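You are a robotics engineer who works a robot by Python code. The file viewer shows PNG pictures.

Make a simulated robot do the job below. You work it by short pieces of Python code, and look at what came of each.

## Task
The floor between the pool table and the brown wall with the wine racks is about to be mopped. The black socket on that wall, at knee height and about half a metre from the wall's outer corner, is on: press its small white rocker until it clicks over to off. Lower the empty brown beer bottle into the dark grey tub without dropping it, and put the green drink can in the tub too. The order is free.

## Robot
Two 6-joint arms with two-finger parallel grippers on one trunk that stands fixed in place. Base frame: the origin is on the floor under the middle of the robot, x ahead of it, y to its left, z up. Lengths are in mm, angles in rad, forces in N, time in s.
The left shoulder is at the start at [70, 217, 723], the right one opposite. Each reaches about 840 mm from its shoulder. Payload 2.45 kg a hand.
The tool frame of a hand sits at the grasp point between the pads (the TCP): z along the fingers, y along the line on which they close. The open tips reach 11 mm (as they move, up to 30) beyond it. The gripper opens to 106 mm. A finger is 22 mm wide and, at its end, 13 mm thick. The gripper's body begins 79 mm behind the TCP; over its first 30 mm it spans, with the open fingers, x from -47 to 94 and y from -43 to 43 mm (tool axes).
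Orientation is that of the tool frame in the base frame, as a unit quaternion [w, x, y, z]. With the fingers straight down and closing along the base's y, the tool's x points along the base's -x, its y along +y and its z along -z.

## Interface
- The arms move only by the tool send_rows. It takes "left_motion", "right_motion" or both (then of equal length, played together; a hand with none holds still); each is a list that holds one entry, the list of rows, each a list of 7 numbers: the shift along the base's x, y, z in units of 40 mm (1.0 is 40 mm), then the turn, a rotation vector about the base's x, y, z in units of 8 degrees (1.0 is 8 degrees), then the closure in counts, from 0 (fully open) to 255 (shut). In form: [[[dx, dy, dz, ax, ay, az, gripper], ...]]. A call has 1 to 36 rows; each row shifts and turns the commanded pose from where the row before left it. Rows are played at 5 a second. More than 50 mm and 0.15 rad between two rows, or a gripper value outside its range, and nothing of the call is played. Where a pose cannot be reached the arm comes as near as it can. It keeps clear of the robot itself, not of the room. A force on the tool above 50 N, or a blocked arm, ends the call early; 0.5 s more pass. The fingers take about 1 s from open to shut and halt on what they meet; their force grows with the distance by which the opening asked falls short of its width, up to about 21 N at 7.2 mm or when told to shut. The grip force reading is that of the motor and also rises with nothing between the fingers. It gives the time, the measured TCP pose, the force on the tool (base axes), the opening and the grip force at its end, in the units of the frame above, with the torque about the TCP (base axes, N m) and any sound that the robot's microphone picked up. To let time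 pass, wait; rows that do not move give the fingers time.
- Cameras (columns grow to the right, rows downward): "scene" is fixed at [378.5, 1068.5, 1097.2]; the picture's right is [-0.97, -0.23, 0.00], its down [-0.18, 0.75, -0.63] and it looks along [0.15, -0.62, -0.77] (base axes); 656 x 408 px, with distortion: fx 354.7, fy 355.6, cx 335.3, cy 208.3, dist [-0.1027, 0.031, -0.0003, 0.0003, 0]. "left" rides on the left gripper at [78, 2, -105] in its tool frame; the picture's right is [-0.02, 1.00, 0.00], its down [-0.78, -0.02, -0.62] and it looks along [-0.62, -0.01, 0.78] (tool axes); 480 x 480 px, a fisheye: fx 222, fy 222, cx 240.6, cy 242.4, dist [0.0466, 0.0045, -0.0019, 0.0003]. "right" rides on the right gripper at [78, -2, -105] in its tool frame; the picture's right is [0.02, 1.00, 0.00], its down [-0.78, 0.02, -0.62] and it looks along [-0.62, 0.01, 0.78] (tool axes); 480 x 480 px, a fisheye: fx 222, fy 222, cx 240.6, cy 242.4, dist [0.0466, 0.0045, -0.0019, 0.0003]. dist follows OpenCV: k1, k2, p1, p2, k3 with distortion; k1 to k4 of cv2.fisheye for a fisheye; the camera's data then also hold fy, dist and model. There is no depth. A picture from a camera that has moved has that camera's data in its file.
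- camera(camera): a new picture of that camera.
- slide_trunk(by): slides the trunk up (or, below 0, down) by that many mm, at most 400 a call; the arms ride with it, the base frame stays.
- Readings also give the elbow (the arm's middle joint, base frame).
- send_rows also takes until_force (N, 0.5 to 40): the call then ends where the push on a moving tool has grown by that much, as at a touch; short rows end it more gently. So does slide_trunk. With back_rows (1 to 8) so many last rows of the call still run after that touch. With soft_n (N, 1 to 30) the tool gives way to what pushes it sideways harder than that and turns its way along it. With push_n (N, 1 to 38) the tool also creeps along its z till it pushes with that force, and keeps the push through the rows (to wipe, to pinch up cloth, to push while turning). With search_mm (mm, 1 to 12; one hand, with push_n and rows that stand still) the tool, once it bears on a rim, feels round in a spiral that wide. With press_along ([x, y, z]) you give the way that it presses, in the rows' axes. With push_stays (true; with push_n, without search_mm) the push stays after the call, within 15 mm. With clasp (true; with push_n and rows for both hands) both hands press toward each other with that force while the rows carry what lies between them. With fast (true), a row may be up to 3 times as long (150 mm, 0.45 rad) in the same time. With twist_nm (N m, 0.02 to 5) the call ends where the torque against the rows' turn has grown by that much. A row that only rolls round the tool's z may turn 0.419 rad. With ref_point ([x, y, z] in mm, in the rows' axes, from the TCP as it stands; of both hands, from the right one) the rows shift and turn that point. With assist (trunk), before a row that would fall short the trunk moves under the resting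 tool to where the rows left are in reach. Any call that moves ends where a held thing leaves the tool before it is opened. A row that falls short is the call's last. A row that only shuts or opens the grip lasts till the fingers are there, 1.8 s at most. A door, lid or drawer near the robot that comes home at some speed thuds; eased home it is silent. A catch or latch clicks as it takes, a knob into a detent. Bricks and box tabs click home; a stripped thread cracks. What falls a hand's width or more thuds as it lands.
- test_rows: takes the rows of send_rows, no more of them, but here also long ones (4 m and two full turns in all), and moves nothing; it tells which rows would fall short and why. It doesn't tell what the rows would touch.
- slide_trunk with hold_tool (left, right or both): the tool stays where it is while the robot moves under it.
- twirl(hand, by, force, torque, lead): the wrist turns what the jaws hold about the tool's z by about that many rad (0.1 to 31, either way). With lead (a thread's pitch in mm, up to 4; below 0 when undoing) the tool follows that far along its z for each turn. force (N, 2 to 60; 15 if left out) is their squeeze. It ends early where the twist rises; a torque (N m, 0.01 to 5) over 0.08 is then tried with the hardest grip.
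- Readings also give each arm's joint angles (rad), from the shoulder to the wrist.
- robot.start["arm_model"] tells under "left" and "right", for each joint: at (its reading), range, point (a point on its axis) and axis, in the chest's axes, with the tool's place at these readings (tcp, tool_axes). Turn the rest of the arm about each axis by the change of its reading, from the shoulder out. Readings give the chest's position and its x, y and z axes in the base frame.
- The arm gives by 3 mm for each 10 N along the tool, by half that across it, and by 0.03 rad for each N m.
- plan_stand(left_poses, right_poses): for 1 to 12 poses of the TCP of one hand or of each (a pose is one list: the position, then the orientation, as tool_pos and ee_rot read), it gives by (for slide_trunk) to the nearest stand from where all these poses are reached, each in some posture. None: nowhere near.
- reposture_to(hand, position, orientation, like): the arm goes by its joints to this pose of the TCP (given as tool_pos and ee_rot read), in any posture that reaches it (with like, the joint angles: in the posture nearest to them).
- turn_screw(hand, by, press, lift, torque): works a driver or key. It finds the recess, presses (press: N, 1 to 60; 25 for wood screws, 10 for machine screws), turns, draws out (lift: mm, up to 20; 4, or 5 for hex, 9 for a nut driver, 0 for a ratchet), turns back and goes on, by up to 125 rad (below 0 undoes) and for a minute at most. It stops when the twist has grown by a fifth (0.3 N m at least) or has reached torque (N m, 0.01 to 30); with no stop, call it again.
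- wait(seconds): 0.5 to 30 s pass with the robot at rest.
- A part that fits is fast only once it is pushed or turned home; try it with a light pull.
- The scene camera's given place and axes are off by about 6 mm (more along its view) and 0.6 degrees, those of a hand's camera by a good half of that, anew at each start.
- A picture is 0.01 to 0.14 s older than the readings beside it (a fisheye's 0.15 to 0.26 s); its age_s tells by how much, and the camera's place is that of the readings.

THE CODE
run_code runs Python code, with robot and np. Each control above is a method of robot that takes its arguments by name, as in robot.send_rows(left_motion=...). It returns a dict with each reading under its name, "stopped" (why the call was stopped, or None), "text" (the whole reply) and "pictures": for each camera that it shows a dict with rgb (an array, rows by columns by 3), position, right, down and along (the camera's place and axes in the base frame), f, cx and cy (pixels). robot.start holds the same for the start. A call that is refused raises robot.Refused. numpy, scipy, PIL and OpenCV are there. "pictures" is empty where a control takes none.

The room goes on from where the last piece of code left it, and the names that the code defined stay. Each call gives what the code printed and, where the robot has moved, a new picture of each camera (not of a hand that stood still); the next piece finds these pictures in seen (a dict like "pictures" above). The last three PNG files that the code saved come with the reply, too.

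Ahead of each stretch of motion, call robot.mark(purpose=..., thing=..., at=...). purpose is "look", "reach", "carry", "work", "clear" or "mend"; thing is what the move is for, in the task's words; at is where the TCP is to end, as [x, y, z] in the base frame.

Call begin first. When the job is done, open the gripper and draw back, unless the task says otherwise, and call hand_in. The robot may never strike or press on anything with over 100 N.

Request:
begin()

```text
The code runs in /workdir/runs/start0.
clock: 0.0
left_tool_pos: [392.5, 460.1, 790.4]
left_ee_rot: [0.0, -0.001, 1.0, -0.001]
left_ft_force: [0.3, -0.8, 0.0]
left_wrist_torque: [-0.03, -0.01, -0.02]
left_width: 106.0
left_gripper_force: 0.1
left_joint angles: [0.11, 2.374, 0.0, 1.504, 2.367, -1.726, -0.047]
left_elbow: [78.3, 423.2, 942.4]
right_tool_pos: [639.4, -217.3, 414.8]
right_ee_rot: [0.0, 0.0, 1.0, -0.001]
right_ft_force: [0.7, 0.2, 0.5]
right_wrist_torque: [-0.01, 0.01, 0.0]
right_width: 106.1
right_gripper_force: 0.0
right_joint angles: [0.906, 0.0, 0.0, 0.974, 0.0, -1.878, 0.0]
right_elbow: [322.6, -215.8, 562.4]
trunk travel left (down, up): [-195.0, 745.0]
chest position: [1.9, 0.9, 723.5]
chest axes: [[1.0, 0.0, -0.003], [0.0, 1.0, -0.001], [0.003, 0.001, 1.0]]
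at 0 s; pictures: scene, right, left
```

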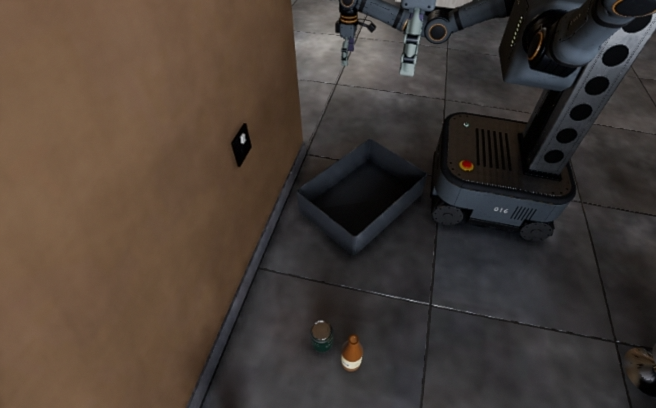

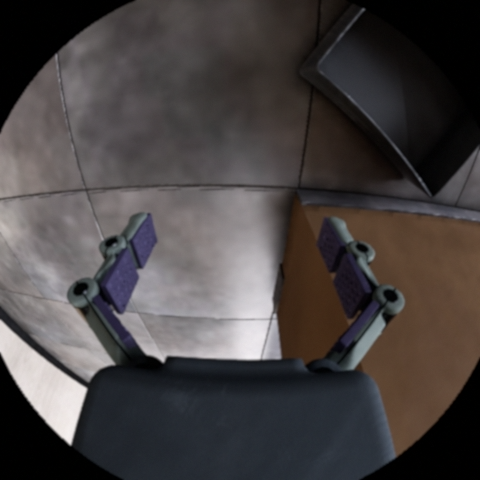

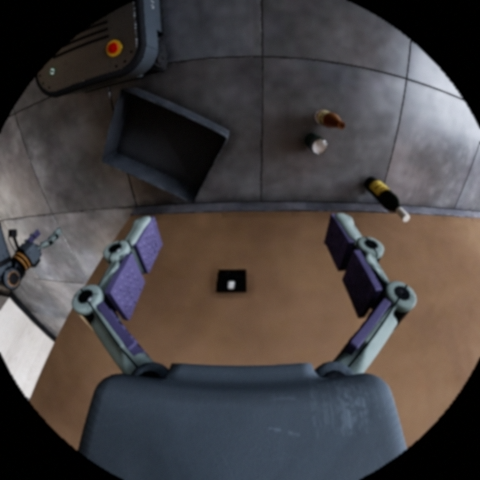

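```python
import numpy as np, cv2
from PIL import Image
S=robot.start
print(S.keys())
print(S['text'])
for k,p in S['pictures'].items():
    print(k,{a:b for a,b in p.items() if a!='rgb'})
print(S['arm_model'])
def crop(p,box,s,name):
    im=Image.fromarray(p['rgb']).crop(box)
    im=im.resize((im.width*s,im.height*s),Image.BICUBIC); im.save(name)
P=S['pictures']
crop(P['scene'],(0,0,656,408),2,'a.png')
crop(P['left'],(0,0,480,480),3,'b.png')
crop(P['right'],(0,0,480,480),2,'c.png')
```

```text
dict_keys(['stopped', 'text', 'clock', 'left_tool_pos', 'left_ee_rot', 'left_ft_force', 'left_wrist_torque', 'left_width', 'left_gripper_force', 'left_joint angles', 'left_elbow', 'right_tool_pos', 'right_ee_rot', 'right_ft_force', 'right_wrist_torque', 'right_width', 'right_gripper_force', 'right_joint angles', 'right_elbow', 'trunk travel left (down, up)', 'chest position', 'chest axes', 'pictures', 'arm_model'])
clock: 0.0
left_tool_pos: [392.5, 460.1, 790.4]
left_ee_rot: [0.0, -0.001, 1.0, -0.001]
left_ft_force: [0.3, -0.8, 0.0]
left_wrist_torque: [-0.03, -0.01, -0.02]
left_width: 106.0
left_gripper_force: 0.1
left_joint angles: [0.11, 2.374, 0.0, 1.504, 2.367, -1.726, -0.047]
left_elbow: [78.3, 423.2, 942.4]
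right_tool_pos: [639.4, -217.3, 414.8]
right_ee_rot: [0.0, 0.0, 1.0, -0.001]
right_ft_force: [0.7, 0.2, 0.5]
right_wrist_torque: [-0.01, 0.01, 0.0]
right_width: 106.1
right_gripper_force: 0.0
right_joint angles: [0.906, 0.0, 0.0, 0.974, 0.0, -1.878, 0.0]
right_elbow: [322.6, -215.8, 562.4]
trunk travel left (down, up): [-195.0, 745.0]
chest position: [1.9, 0.9, 723.5]
chest axes: [[1.0, 0.0, -0.003], [0.0, 1.0, -0.001], [0.003, 0.001, 1.0]]
scene {'position': array([ 378.5, 1068.5, 1097.2]), 'right': array([-0.9725, -0.2331,  0.    ]), 'down': array([-0.1802,  0.7519, -0.6342]), 'along': array([ 0.1478, -0.6167, -0.7732]), 'f': 354.7, 'cx': 335.3, 'cy': 208.3, 'fy': 355.6, 'dist': array([-0.1027,  0.031 , -0.0003,  0.0003,  0.    ]), 'model': 'radial', 'age_s': 0.059}
right {'position': array([ 562.4, -219. ,  518.2]), 'right': array([-2.030e-02,  9.998e-01, -9.000e-04]), 'down': array([0.7844, 0.0165, 0.6201]), 'along': array([ 0.6199,  0.0118, -0.7846]), 'f': 222.0, 'cx': 240.6, 'cy': 242.4, 'fy': 222.0, 'dist': array([ 0.0466,  0.0045, -0.0019,  0.0003]), 'model': 'fisheye', 'age_s': 0.194}
left {'position': array([315.3, 460.8, 895.8]), 'right': array([ 0.0223,  0.9998, -0.0018]), 'down': array([ 0.7839, -0.0163,  0.6208]), 'along': array([ 0.6206, -0.0153, -0.784 ]), 'f': 222.0, 'cx': 240.6, 'cy': 242.4, 'fy': 222.0, 'dist': array([ 0.0466,  0.0045, -0.0019,  0.0003]), 'model': 'fisheye', 'age_s': 0.241}
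{'left': {'at': [0.10961, 2.37347, 0.0, 1.50412, 2.36736, -1.72648, -0.04695], 'range': [[-1.15192, 2.96706], [-0.40143, 2.56563], [0.0, 0.0], [0.03491, 2.51327], [-2.86234, 2.86234], [-2.00713, 0.95993], [-3.00197, 3.00197]], 'point': [[67.8, 146.9, 0.8], [67.8, 215.9, 0.9], [60.6, 277.9, 64.7], [73.2, 422.5, 217.1], [170.5, 447.7, 254.5], [386.7, 457.9, 289.5], [387.0, 457.9, 234.5]], 'axis': [[0.0, -1.0, -0.001], [0.9937, -0.0001, 0.1124], [0.0, 0.0, 0.0], [0.0781, 0.7199, -0.6896], [-0.9861, -0.0462, -0.1599], [0.0469, -0.9989, -0.0006], [-0.0048, -0.0009, 1.0]], 'slides': [False, False, False, False, False, False, False], 'tcp': [387.7, 458.0, 72.5], 'tool_axes': [[-1.0, 0.0001, -0.0048], [0.0001, 1.0, 0.0009], [0.0048, 0.0009, -1.0]]}, 'right': {'at': [0.90513, 0.0, 0.0, 0.97477, 0.0, -1.87763, 0.0], 'range': [[-1.15192, 2.96706], [-0.40143, 2.56563], [0.0, 0.0], [0.03491, 2.51327], [-2.86234, 2.86234], [-2.00713, 0.95993], [-3.00197, 3.00197]], 'point': [[67.8, -148.4, 0.5], [67.8, -217.4, 0.4], [138.2, -217.4, -54.5], [320.6, -217.3, -159.4], [427.9, -217.3, -155.9], [636.5, -217.3, -88.6], [636.8, -217.3, -143.6]], 'axis': [[0.0, -1.0, -0.001], [-0.6153, 0.0008, -0.7883], [0.0, 0.0, 0.0], [0.0, -1.0, -0.001], [0.9517, -0.0003, 0.3069], [0.0, -1.0, -0.001], [0.0051, 0.001, -1.0]], 'slides': [False, False, False, False, False, False, False], 'tcp': [637.6, -217.1, -305.6], 'tool_axes': [[-1.0, 0.0, -0.0051], [0.0, 1.0, 0.001], [0.0051, 0.001, -1.0]]}}
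at 0 s; pictures: a.png, b.png, c.png
```

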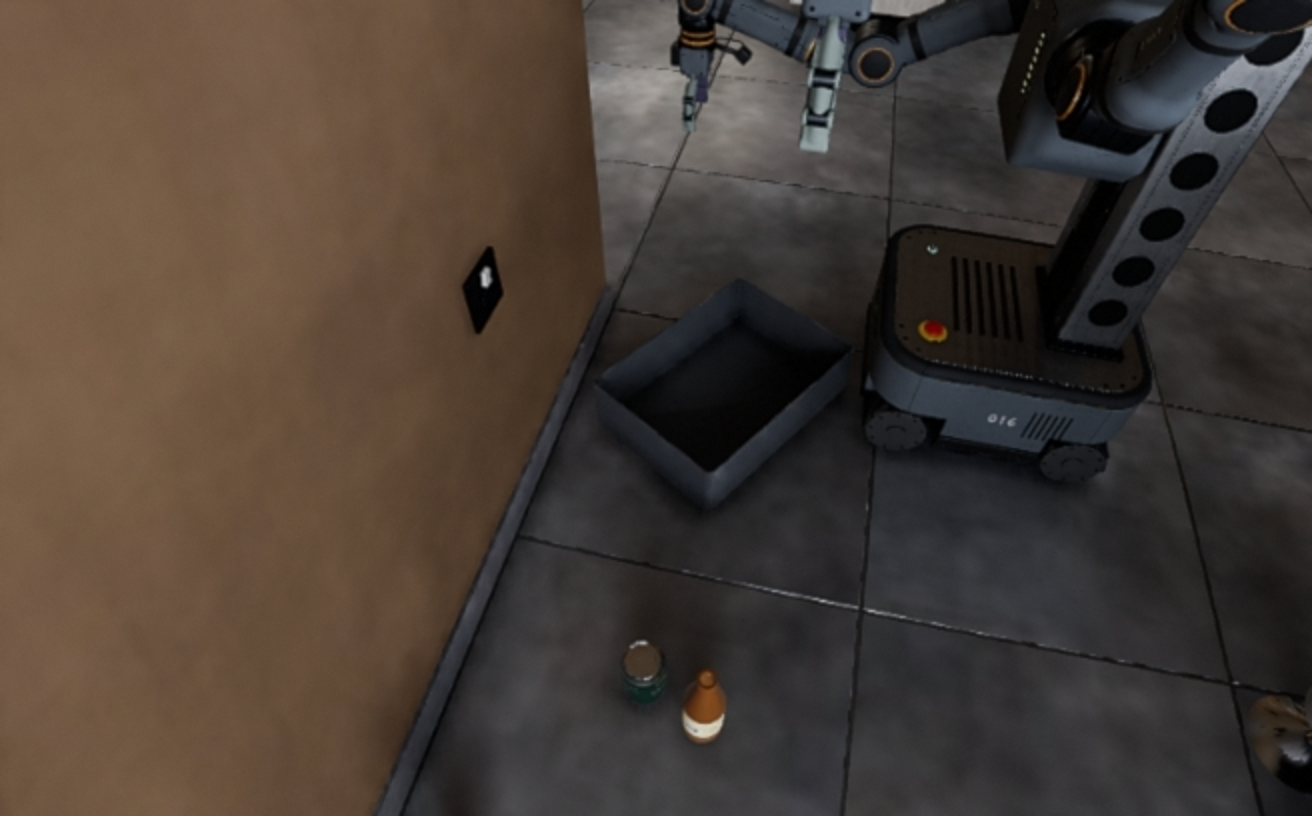

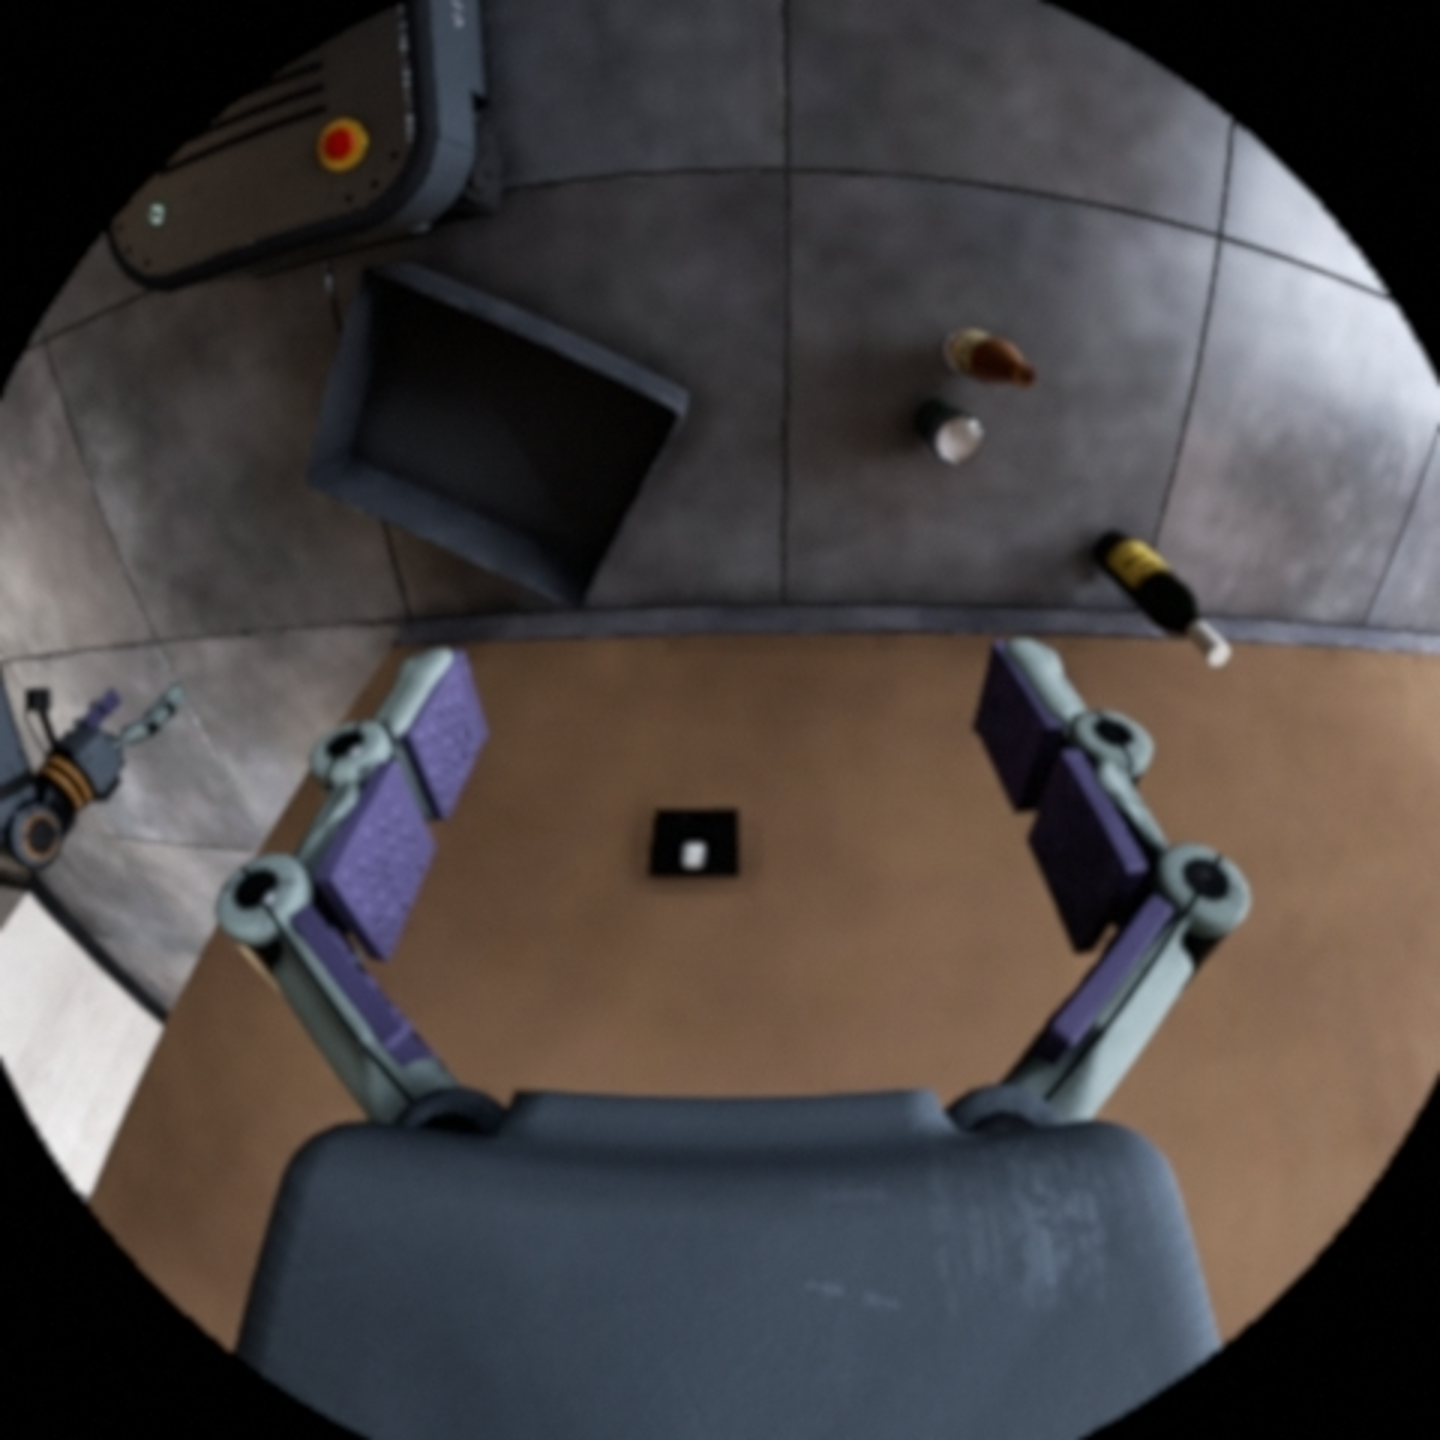

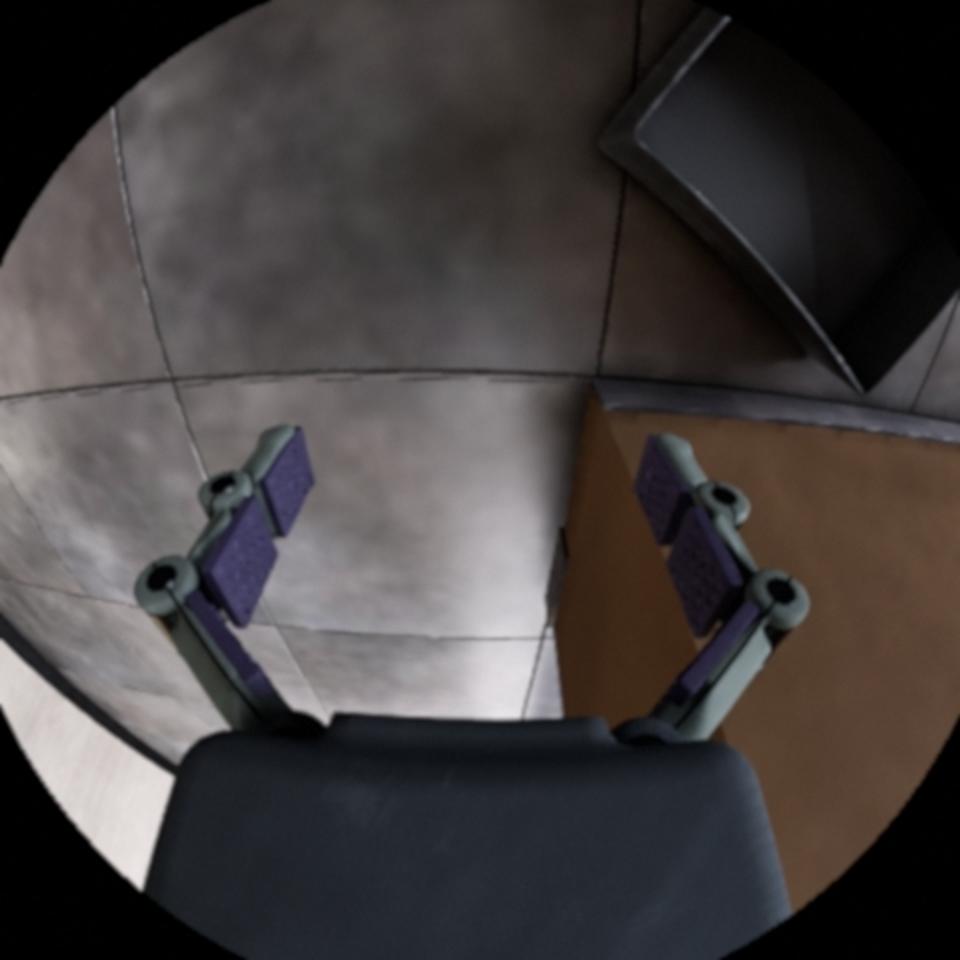

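```python
def ray(p,u,v):
    K=np.array([[p['f'],0,p['cx']],[0,p['fy'],p['cy']],[0,0,1.]])
    pt=np.array([[[u,v]]],float)
    if p['model']=='fisheye':
        x,y=(u-p['cx'])/p['f'],(v-p['cy'])/p['fy']
        td=np.hypot(x,y); t=td; k=p['dist']
        for i in range(30):
            t=td/(1+k[0]*t**2+k[1]*t**4+k[2]*t**6+k[3]*t**8)
        d=np.array([np.sin(t)*x/max(td,1e-9),np.sin(t)*y/max(td,1e-9),np.cos(t)])
    else:
        x,y=cv2.undistortPoints(pt,K,np.array(p['dist']))[0,0]; d=np.array([x,y,1.])
    d=d[0]*p['right']+d[1]*p['down']+d[2]*p['along']
    return np.array(p['position'],float),d/np.linalg.norm(d)
def proj(p,X):
    X=np.atleast_2d(np.array(X,float))-p['position']
    c=np.stack([X@p['right'],X@p['down'],X@p['along']],1)
    k=p['dist']
    if p['model']=='fisheye':
        r=np.hypot(c[:,0],c[:,1]); t=np.arctan2(r,c[:,2])
        td=t*(1+k[0]*t**2+k[1]*t**4+k[2]*t**6+k[3]*t**8)
        x=td*c[:,0]/r; y=td*c[:,1]/r
    else:
        x0=c[:,0]/c[:,2]; y0=c[:,1]/c[:,2]; r2=x0**2+y0**2
        g=1+k[0]*r2+k[1]*r2**2+k[4]*r2**3
        x=x0*g+2*k[2]*x0*y0+k[3]*(r2+2*x0**2); y=y0*g+k[2]*(r2+2*y0**2)+2*k[3]*x0*y0
    return np.stack([x*p['f']+p['cx'],y*p['fy']+p['cy']],1)
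def hit(p,u,v,val,ax=2):
    o,d=ray(p,u,v); return o+d*(val-o[ax])/d[ax]
def tri(*obs):
    A=np.zeros((3,3)); b=np.zeros(3); R=[]
    for p,u,v in obs:
        o,d=ray(p,u,v); M=np.eye(3)-np.outer(d,d); A+=M; b+=M@o; R.append((o,M))
    X=np.linalg.solve(A,b)
    return X.round(1),[round(float(np.linalg.norm(M@(X-o))),1) for o,M in R]
from PIL import ImageDraw
def zoom(p,box,s,gamma=1.0,step=10,pts=None):
    a=p['rgb'].astype(float)/255
    a=(a**gamma*255).astype(np.uint8)
    im=Image.fromarray(a).crop(box); im=im.resize((im.width*s,im.height*s),Image.BICUBIC)
    d=ImageDraw.Draw(im)
    for u in range((box[0]//step+1)*step,box[2],step):
        x=(u-box[0]+.5)*s; d.line([x,0,x,8],fill='yellow'); d.text((x+2,8),str(u),fill='yellow')
    for v in range((box[1]//step+1)*step,box[3],step):
        y=(v-box[1]+.5)*s; d.line([0,y,8,y],fill='yellow'); d.text((10,y-5),str(v),fill='yellow')
    if pts is not None:
        for u,v in proj(p,pts):
            x=(u-box[0]+.5)*s;y=(v-box[1]+.5)*s; d.ellipse([x-1.5,y-1.5,x+1.5,y+1.5],fill='red')
    return im
np.set_printoptions(precision=3,suppress=True)
zoom(P['scene'],(295,305,380,385),12,0.7).save('a.png')
zoom(P['left'],(285,95,360,165),12,0.7).save('b.png')
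i1=zoom(P['scene'],(220,115,265,175),12,0.6);i2=zoom(P['left'],(205,255,260,305),12,0.6)
im=Image.new('RGB',(i1.width+i2.width,max(i1.height,i2.height)));im.paste(i1,(0,0));im.paste(i2,(i1.width,0));im.save('c.png')
```

```text
at 0 s; pictures: a.png, b.png, c.png
```

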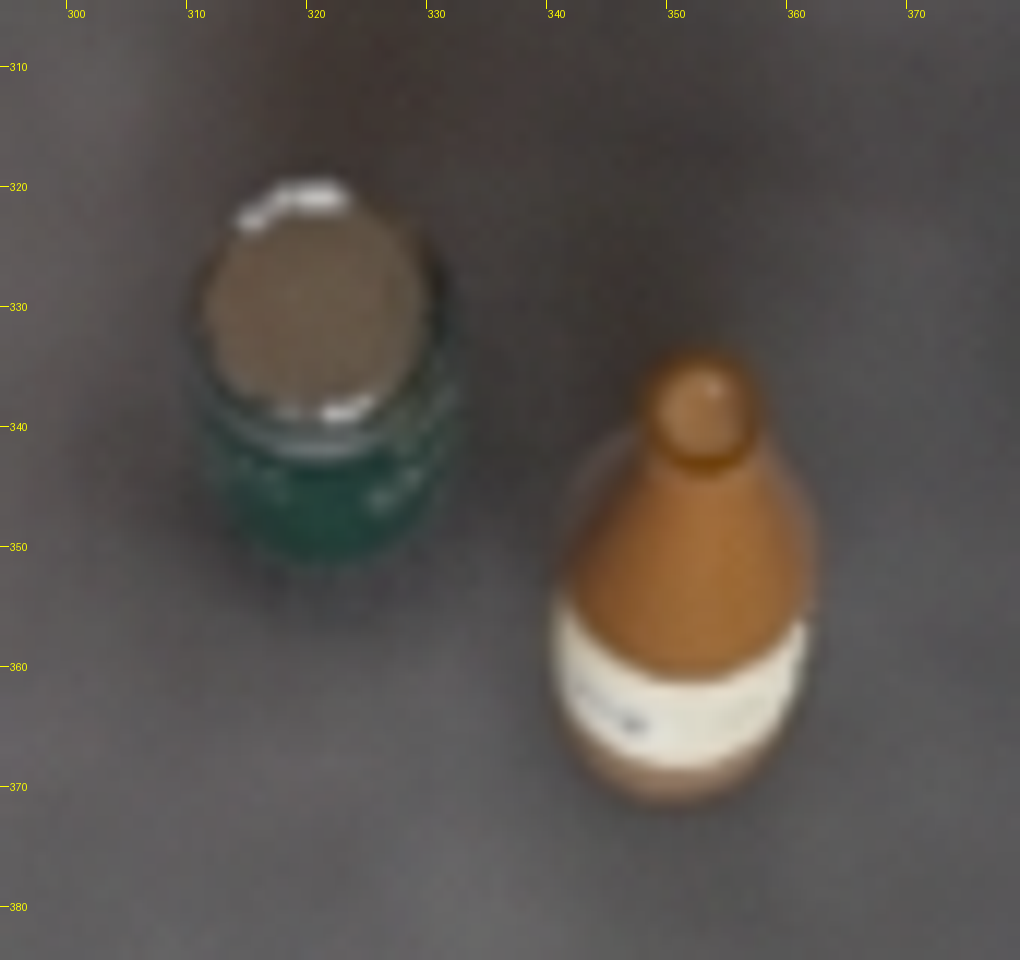

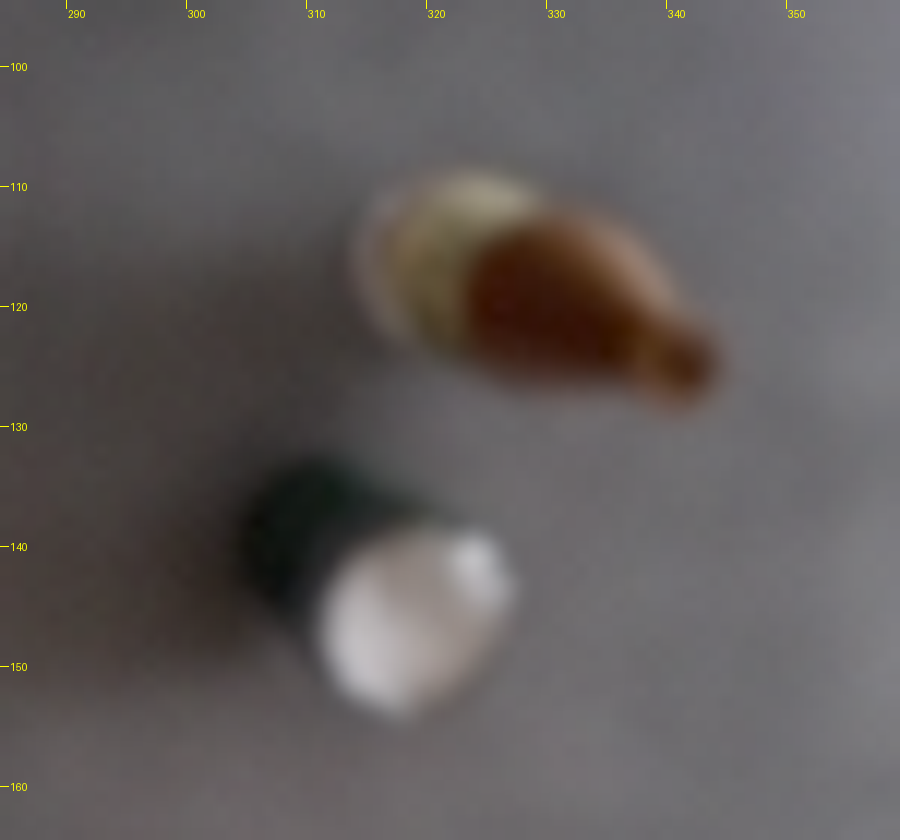

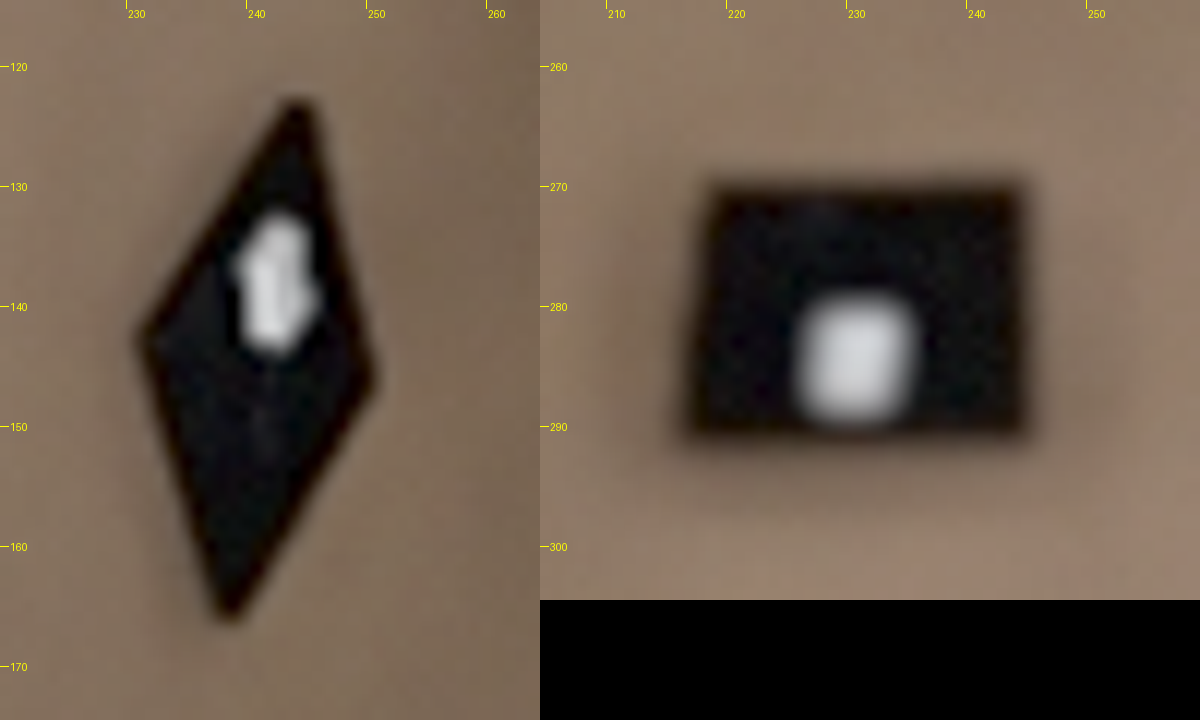

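```python
sc,L,Rr=P['scene'],P['left'],P['right']
print('can top',tri((sc,320.6,330),(L,319,146)))
print('bottle top',tri((sc,352.8,338.5),(L,341.3,125)))
print('rocker',tri((sc,242.6,138),(L,231,284.3)))
print('plate top, -y',tri((sc,244.3,122),(L,216.3,291)))
print('plate top, +y',tri((sc,231,143),(L,245,291)))
print('plate bot, -y',tri((sc,251,146),(L,218,269.6)))
print('plate bot, +y',tri((sc,238.6,167),(L,245,269.4)))
print('tile X',tri((sc,430.8,304.5),(L,262,56)), hit(sc,430.8,304.5,0),hit(L,262,56,0))
print('tile wall',tri((sc,259,268),(L,261,200.5)), hit(sc,259,268,0),hit(L,261,200.5,0))
print('tub A (wall)',tri((sc,297.5,191.5),(L,193,201.5),(Rr,432,195.5)))
print('tub B (+y)',tri((sc,354.5,236.5),(L,228,136)))
print('tub C (robot)',tri((sc,426,174),(L,122,90)))
print('tub D (-y)',tri((sc,369.5,139),(L,102,159),(Rr,317,68)))
print('wine base',hit(L,370,183,0))
for u in (150,200,260,330,450): print(hit(L,u,{150:205,200:202,260:200.5,330:202,450:208}[u],0))
print('corner',hit(Rr,297,189,0),hit(sc,308,146,0))
zoom(sc,(285,125,445,265),7,0.5).save('a.png')
zoom(L,(90,70,250,220),7,0.5).save('b.png')
zoom(Rr,(285,0,480,220),5,0.5).save('c.png')
```

```text
can top (array([499.1, 731. , 127.9]), [2.6, 2.6])
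bottle top (array([404.5, 764.4, 217.5]), [2.1, 2.1])
rocker (array([780.4, 422. , 499.7]), [5.0, 5.0])
plate top, -y (array([788.2, 381.8, 518.6]), [6.4, 6.4])
plate top, +y (array([793.6, 460.2, 512.5]), [4.4, 4.4])
plate bot, -y (array([785.3, 381.2, 437.5]), [4.8, 4.8])
plate bot, +y (array([790.3, 461.5, 431.4]), [3.6, 3.6])
tile X (array([190.2, 535. ,  30.8]), [0.1, 0.1]) [184.636 519.641   0.   ] [185.802 537.66    0.   ]
tile wall (array([772.9, 537.8,  29.4]), [3.5, 3.5]) [787.426 521.585   0.   ] [784.442 541.036   0.   ]
tub A (wall) (array([719.7, 253.5, 121.4]), [6.8, 7.9, 3.4])
tub B (+y) (array([466.7, 414.1, 149.2]), [4.8, 4.8])
tub C (robot) (array([267. ,  80.8, 159.9]), [0.7, 0.7])
tub D (-y) (array([509.2, -95.6, 123.8]), [9.9, 11.6, 4.5])
wine base [ 680.721 1059.926    0.   ]
[787.27   15.225   0.   ]
[784.713 262.787   0.   ]
[784.395 536.492  -0.   ]
[789.661 871.291   0.   ]
[ 786.906 1708.014    0.   ]
corner [793.518 -69.539   0.   ] [ 800.713 -143.469    0.   ]
at 0 s; pictures: a.png, b.png, c.png
```

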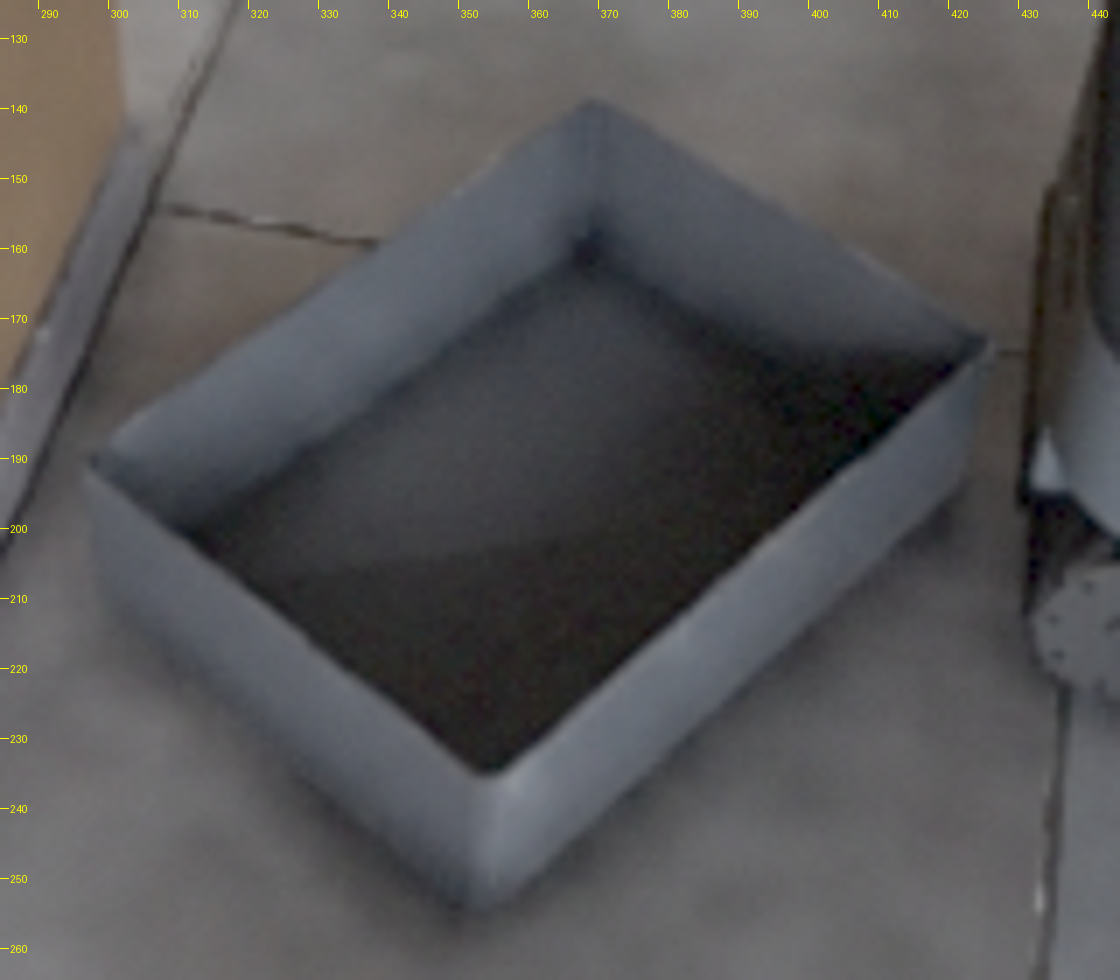

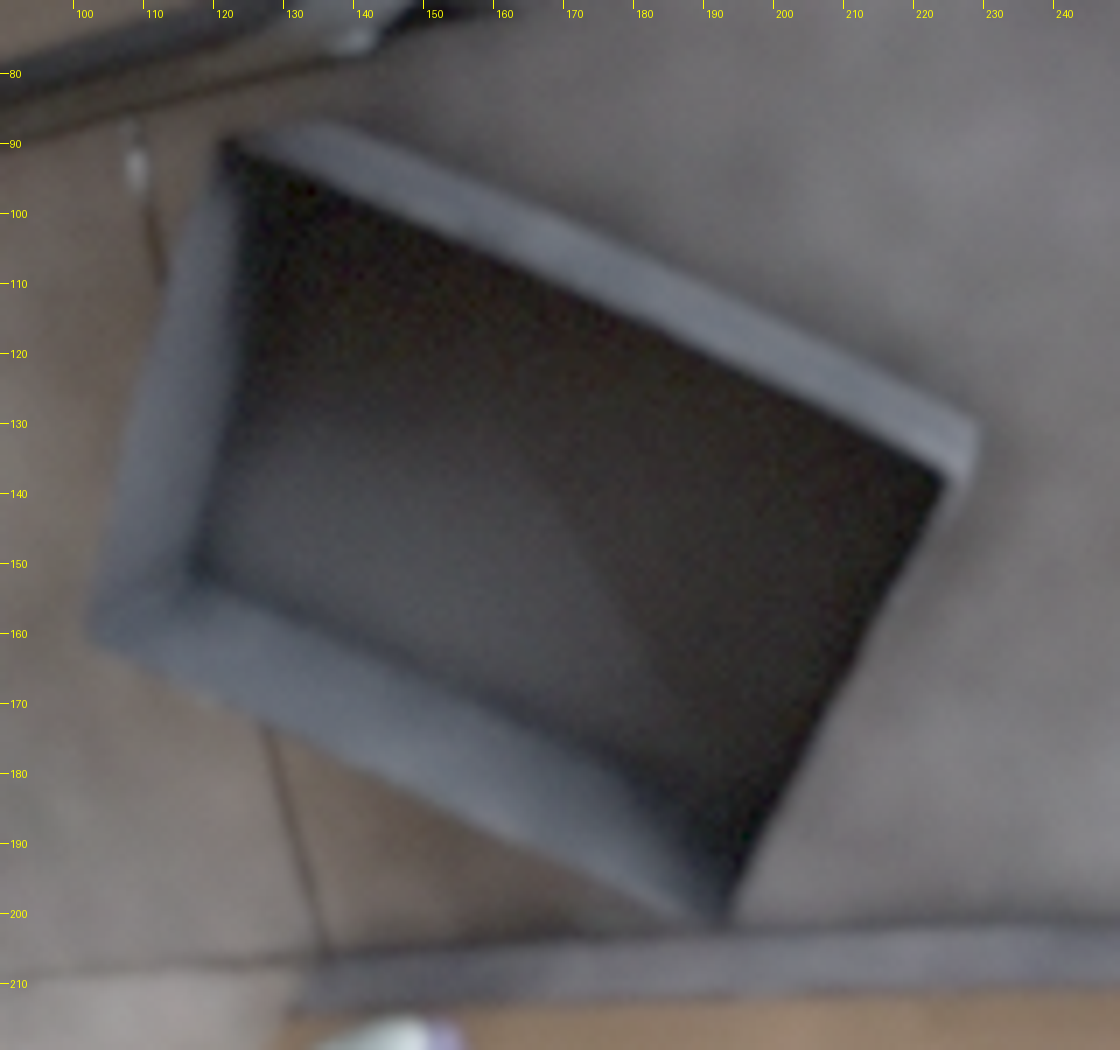

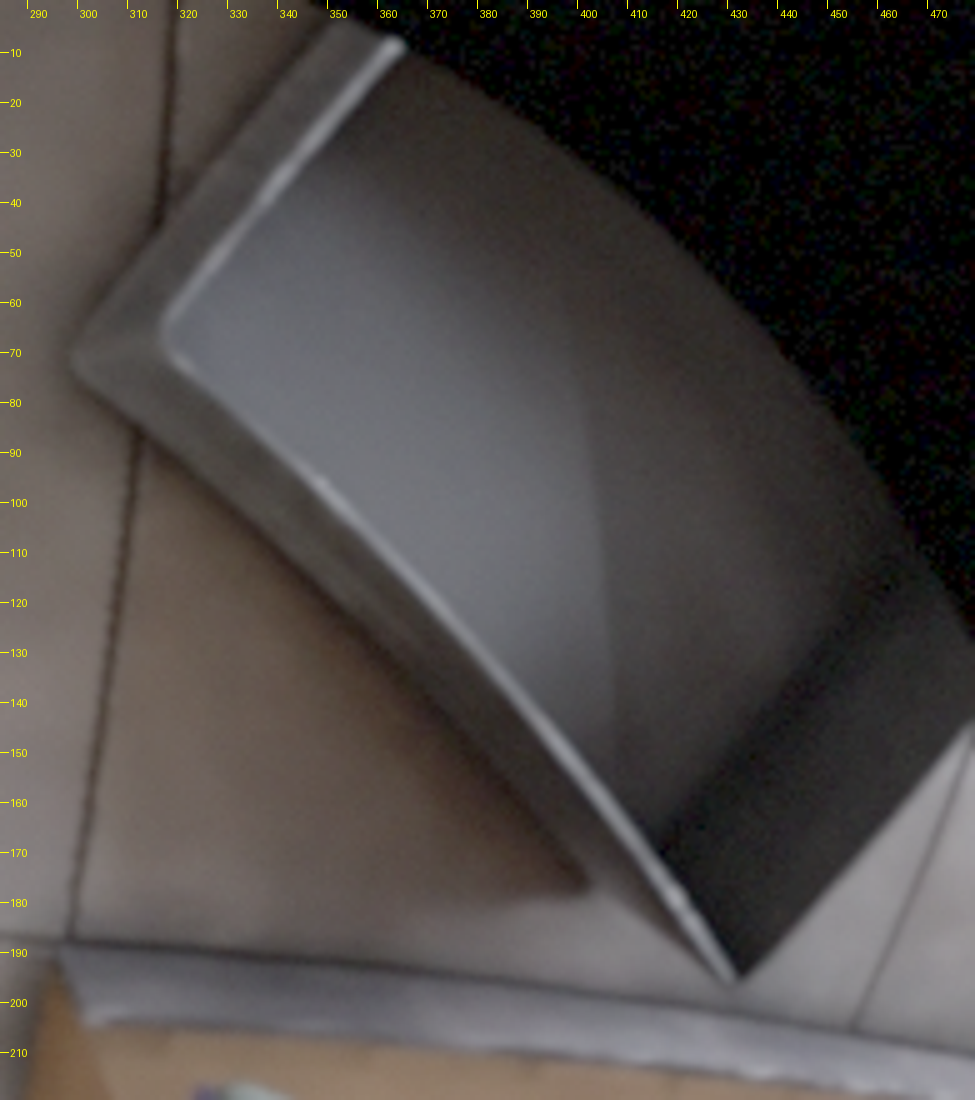

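```python
from scipy.ndimage import map_coordinates, gaussian_filter
from scipy.spatial.transform import Rotation as Rot
from scipy.optimize import least_squares
def gray(p): return p['rgb'].astype(float).mean(2)
def line_pts(p,ax,val,rng,w=6,step=25):
    g=gaussian_filter(gray(p),0.7); out=[]
    for t in np.arange(rng[0],rng[1],step):
        X=np.zeros(3); X[ax]=val; X[1-ax]=t; X2=X.copy(); X2[1-ax]+=5
        a,b=proj(p,[X,X2]); d=(b-a)/np.linalg.norm(b-a); n=np.array([-d[1],d[0]])
        H,W=g.shape
        if not(8<a[0]<W-8 and 8<a[1]<H-8): continue
        s=np.arange(-w,w+.01,.1)
        pr=np.mean([map_coordinates(g,[(a+k*d)[1]+s*n[1],(a+k*d)[0]+s*n[0]],order=3) for k in(-2,-1,0,1,2)],0)
        pr=pr-np.linspace(pr[:10].mean(),pr[-10:].mean(),len(s))
        i=np.argmin(pr)
        if pr[i]<-4 and 10<i<len(s)-10 and pr.max()<-pr[i]*0.6: out.append(a+s[i]*n)
    return np.array(out).reshape(-1,2)
lines=[('scene',0,0,(300,900),186),('scene',1,0,(-400,740),522),('scene',0,-1,(100,500),-414),('scene',0,0,(-900,-350),186),('scene',1,-2,(250,760),-700),('scene',1,-1,(660,760),-85),('scene',0,1,(-650,-180),790),('scene',1,-1,(-750,-450),-85),
('left',0,0,(250,1400),186),('left',1,0,(-50,760),538),('left',1,1,(50,650),1138),('left',1,-1,(640,770),-62),('left',0,1,(-900,-120),786),('left',1,-2,(230,770),-662),
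('right',0,1,(-900,-100),790),('right',1,-1,(550,770),-64),('right',1,-2,(300,760),-662),('right',1,-1,(340,430),-64)]
LP=[]
ims={k:Image.fromarray(P[k]['rgb']).resize((P[k]['rgb'].shape[1]*2,P[k]['rgb'].shape[0]*2),Image.BICUBIC) for k in P}
for cam,ax,idx,rng,val in lines:
    q=line_pts(P[cam],ax,val,rng); 
    h=np.array([hit(P[cam],u,v,0)[ax] for u,v in q])
    print(cam,ax,idx,len(q),h.round(0))
    d=ImageDraw.Draw(ims[cam])
    for u,v in q: LP.append((cam,ax,idx,u,v)); d.ellipse([2*u,2*v,2*u+2,2*v+2],fill='red')
ims['scene'].save('a.png');ims['left'].save('b.png');ims['right'].save('c.png')
```

```text
scene 0 0 21 [186. 185. 187. 187. 186. 186. 187. 187. 187. 186. 188. 187. 187. 187.
 186. 186. 189. 187. 187. 188. 187.]
scene 1 0 28 [522. 523. 522. 524. 523. 522. 524. 522. 523. 523. 524. 524. 523. 523.
 525. 524. 524. 523. 522. 522. 521. 522. 522. 522. 521. 521. 522. 522.]
scene 0 -1 16 [-421. -421. -421. -420. -420. -420. -420. -418. -420. -419. -419. -419.
 -418. -418. -417. -418.]
scene 0 0 20 [185. 186. 186. 186. 186. 185. 185. 185. 186. 186. 185. 185. 186. 187.
 178. 180. 182. 184. 186. 188.]
scene 1 -2 15 [-689. -691. -694. -687. -694. -698. -700. -702. -701. -701. -703. -702.
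 -700. -697. -699.]
scene 1 -1 4 [-84. -86. -86. -88.]
scene 0 1 19 [798. 798. 797. 797. 797. 797. 797. 796. 796. 794. 795. 795. 795. 795.
 796. 796. 795. 795. 797.]
scene 1 -1 10 [-83. -83. -83. -83. -84. -84. -84. -81. -83. -84.]
left 0 0 46 [189. 188. 188. 187. 185. 187. 187. 187. 188. 188. 187. 187. 187. 186.
 186. 186. 185. 185. 185. 186. 186. 186. 186. 186. 186. 186. 186. 185.
 185. 185. 184. 184. 185. 185. 184. 184. 185. 185. 185. 185. 185. 184.
 185. 184. 184. 184.]
left 1 0 30 [539. 539. 539. 539. 538. 538. 538. 537. 538. 537. 538. 538. 537. 536.
 538. 538. 538. 538. 539. 537. 536. 537. 538. 538. 538. 538. 537. 538.
 539. 539.]
left 1 1 24 [1138. 1139. 1138. 1138. 1138. 1138. 1139. 1139. 1139. 1139. 1139. 1138.
 1139. 1140. 1139. 1138. 1137. 1136. 1137. 1137. 1136. 1136. 1136. 1136.]
left 1 -1 6 [-57. -57. -58. -58. -58. -59.]
left 0 1 31 [785. 785. 786. 787. 787. 787. 787. 788. 788. 787. 786. 786. 785. 785.
 785. 782. 783. 784. 785. 785. 784. 785. 785. 784. 784. 784. 784. 784.
 785. 788. 789.]
left 1 -2 17 [-649. -644. -644. -643. -645. -642. -645. -654. -655. -655. -652. -651.
 -654. -649. -645. -644. -645.]
right 0 1 32 [784. 784. 784. 785. 785. 785. 785. 785. 785. 786. 786. 786. 787. 787.
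 787. 787. 786. 788. 788. 787. 787. 788. 789. 788. 788. 788. 789. 789.
 789. 789. 790. 790.]
right 1 -1 9 [-66. -66. -66. -66. -67. -67. -67. -67. -67.]
right 1 -2 10 [-661. -657. -659. -660. -661. -660. -660. -661. -661. -662.]
right 1 -1 3 [-65. -64. -65.]
at 0 s; pictures: a.png, b.png, c.png
```

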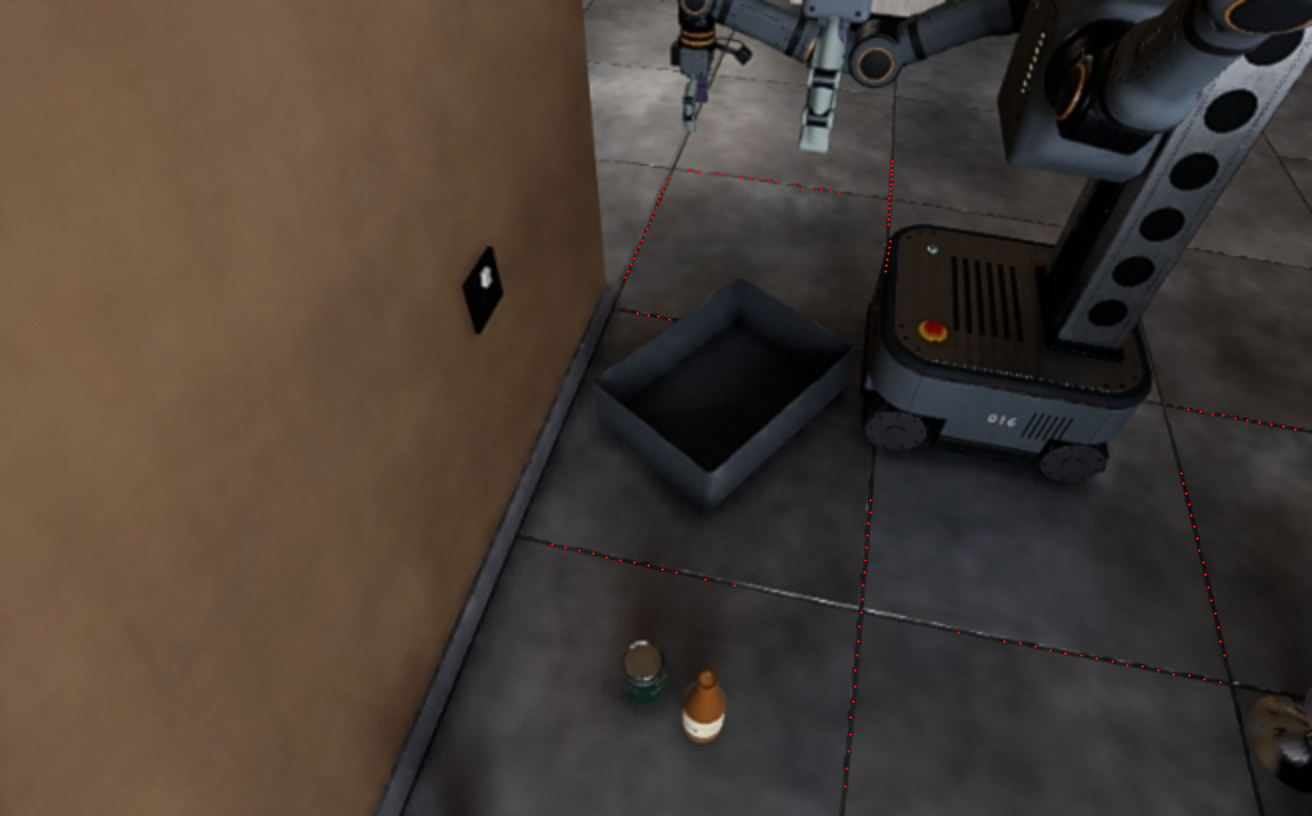

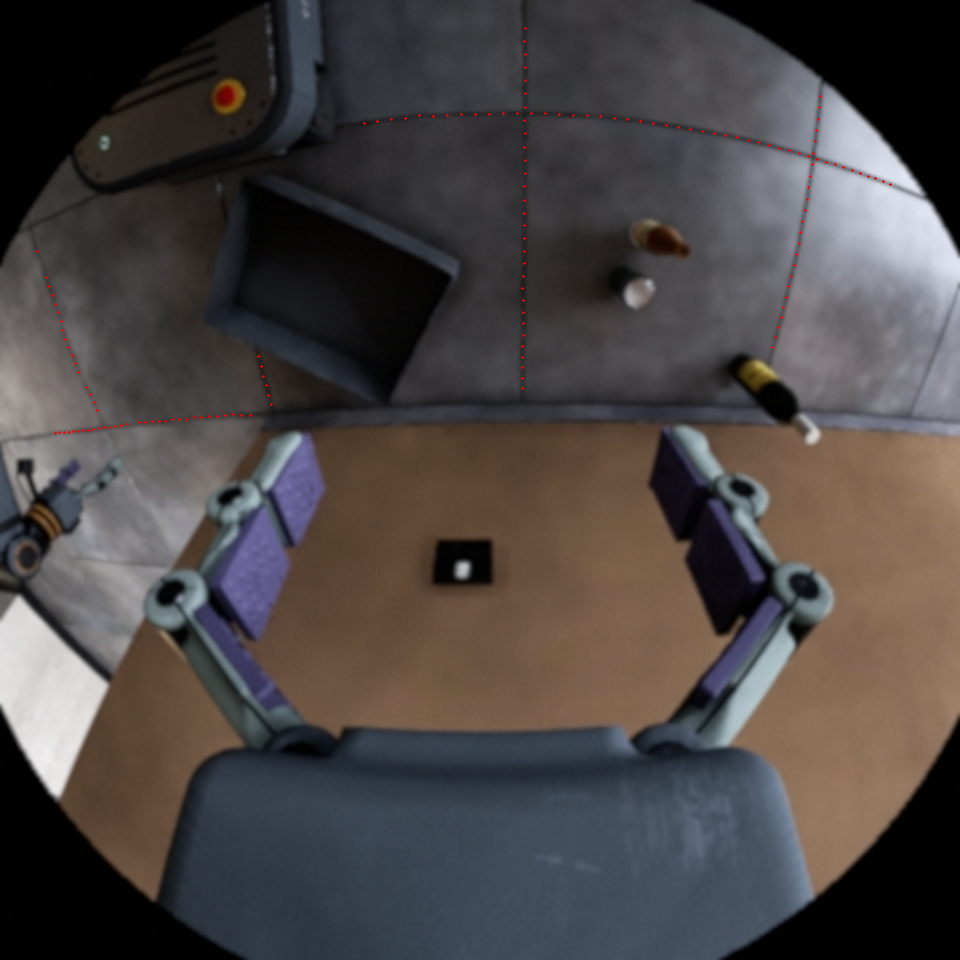

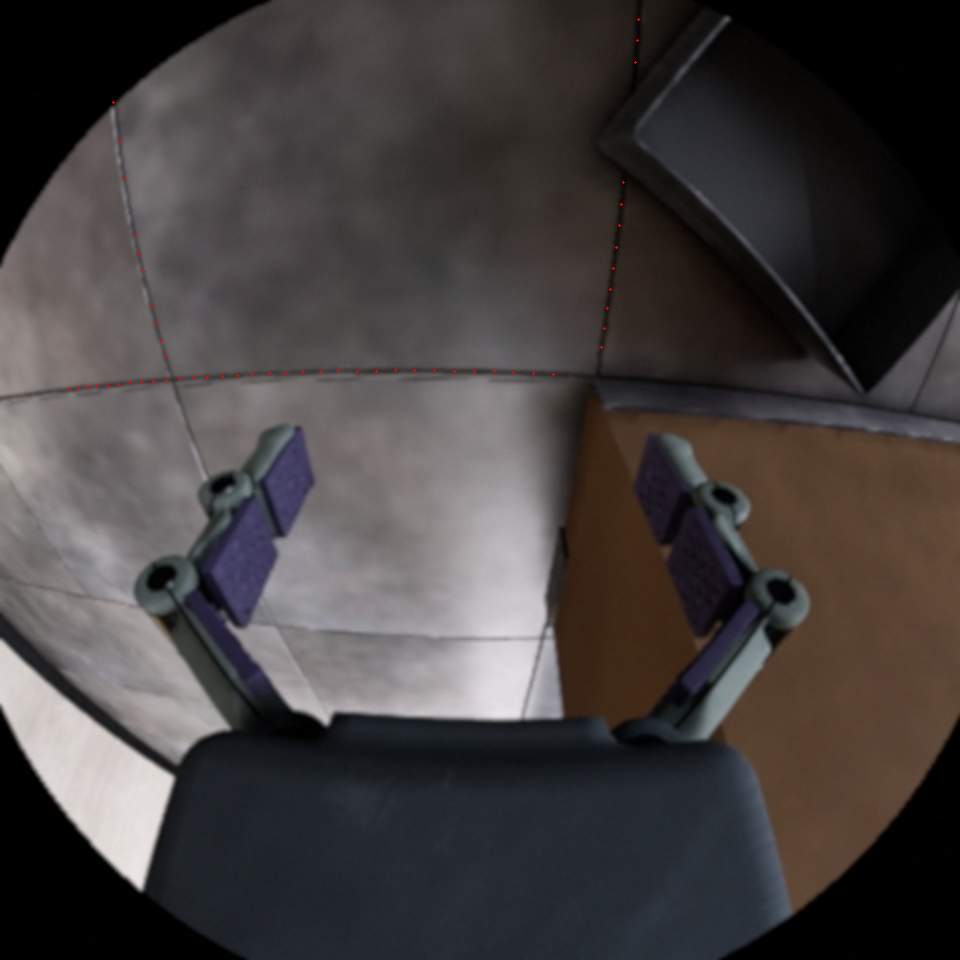

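```python
def adj(p,c):
    q=dict(p); M=np.stack([p['right'],p['down'],p['along']],1)
    q['position']=p['position']+M@c[:3]
    M2=M@Rot.from_rotvec(np.radians(c[3:6])).as_matrix()
    q['right'],q['down'],q['along']=M2.T
    return q
shared={'can':[('scene',320.6,330),('left',319,146)],'bot':[('scene',352.8,338.5),('left',341.3,125)],
'rock':[('scene',242.6,138),('left',231,284.3)],
'p1':[('scene',244.3,122),('left',216.3,291)],'p2':[('scene',231,143),('left',245,291)],
'p3':[('scene',251,146),('left',218,269.6)],'p4':[('scene',238.6,167),('left',245,269.4)],
'A':[('scene',296.5,190.5),('left',193,202),('right',431.5,197)],'B':[('scene',354.3,237),('left',226,138)],
'C':[('scene',426.5,173.5),('left',120.5,89.5)],'D':[('scene',369.5,138.5),('left',102,160),('right',317,66)]}
names=['scene','left','right']
def res(x):
    C={k:adj(P[k],x[6*i:6*i+6]) for i,k in enumerate(names)}
    x0,y0,th,pit=x[18:22]; r=[]
    for cam,ax,idx,u,v in LP:
        h=hit(C[cam],u,v,0); a=np.radians(th)
        g=np.array([np.cos(a)*h[0]+np.sin(a)*h[1]-x0,-np.sin(a)*h[0]+np.cos(a)*h[1]-y0])
        D=np.linalg.norm(h-C[cam]['position'])
        r.append((g[ax]-idx*pit)/(D*D/C[cam]['position'][2]/C[cam]['f']*0.6))
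    for k,ob in shared.items():
        A=np.zeros((3,3)); b=np.zeros(3)
        for c,u,v in ob:
            o,d=ray(C[c],u,v); M=np.eye(3)-np.outer(d,d); A+=M; b+=M@o
        X=np.linalg.solve(A,b)
        for c,u,v in ob: r+=list((proj(C[c],X)[0]-[u,v])/0.7)
    r+=list(x[0:3]/[4,4,7])+list(x[3:6]/.4)
    for i in (6,12): r+=list(x[i:i+3]/2.5)+list(x[i+3:i+6]/.25)
    r.append((pit-600)/3)
    return np.array(r)
x=np.zeros(22); x[18:]=[186,538,0,600]
s=least_squares(res,x,loss='soft_l1'); xs=s.x; print(xs, np.sqrt(np.mean(s.fun**2)))
corr={k:xs[6*i:6*i+6] for i,k in enumerate(names)}
C={k:adj(P[k],corr[k]) for k in names}
pts={}
for k,ob in shared.items():
    t=tri(*[(C[c],u,v) for c,u,v in ob]); print(k,t); pts[k]=t[0]
print(hit(C['left'],370,183,0))
```

```text
[ -1.434   1.742   8.288  -0.36    0.011  -0.012  -0.836   0.59   -0.794
  -0.124  -0.358  -0.084   0.648   0.892  -2.568   0.123  -0.037  -0.394
 188.976 531.346   0.01  598.832] 0.42013175691930127
can (array([502.8, 730.8, 112. ]), [0.3, 0.3])
bot (array([406.8, 764.8, 204.6]), [0.7, 0.7])
rock (array([786.4, 418.5, 490. ]), [0.8, 0.8])
p1 (array([794.5, 377.6, 508.8]), [0.3, 0.3])
p2 (array([799.1, 457.4, 503.6]), [1.2, 1.2])
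p3 (array([792.5, 376.2, 425.5]), [1.0, 1.0])
p4 (array([796.7, 458.1, 420.6]), [1.8, 1.8])
A (array([722.5, 252.9, 119.1]), [0.7, 1.2, 0.7])
B (array([476.2, 399.8, 112.7]), [1.4, 1.4])
C (array([261.4,  43.3, 111.5]), [0.4, 0.4])
D (array([508.9, -97.2, 120.6]), [2.6, 1.1, 1.8])
[ 683.416 1051.677    0.   ]
at 0 s; pictures: none, as the robot has not moved
```

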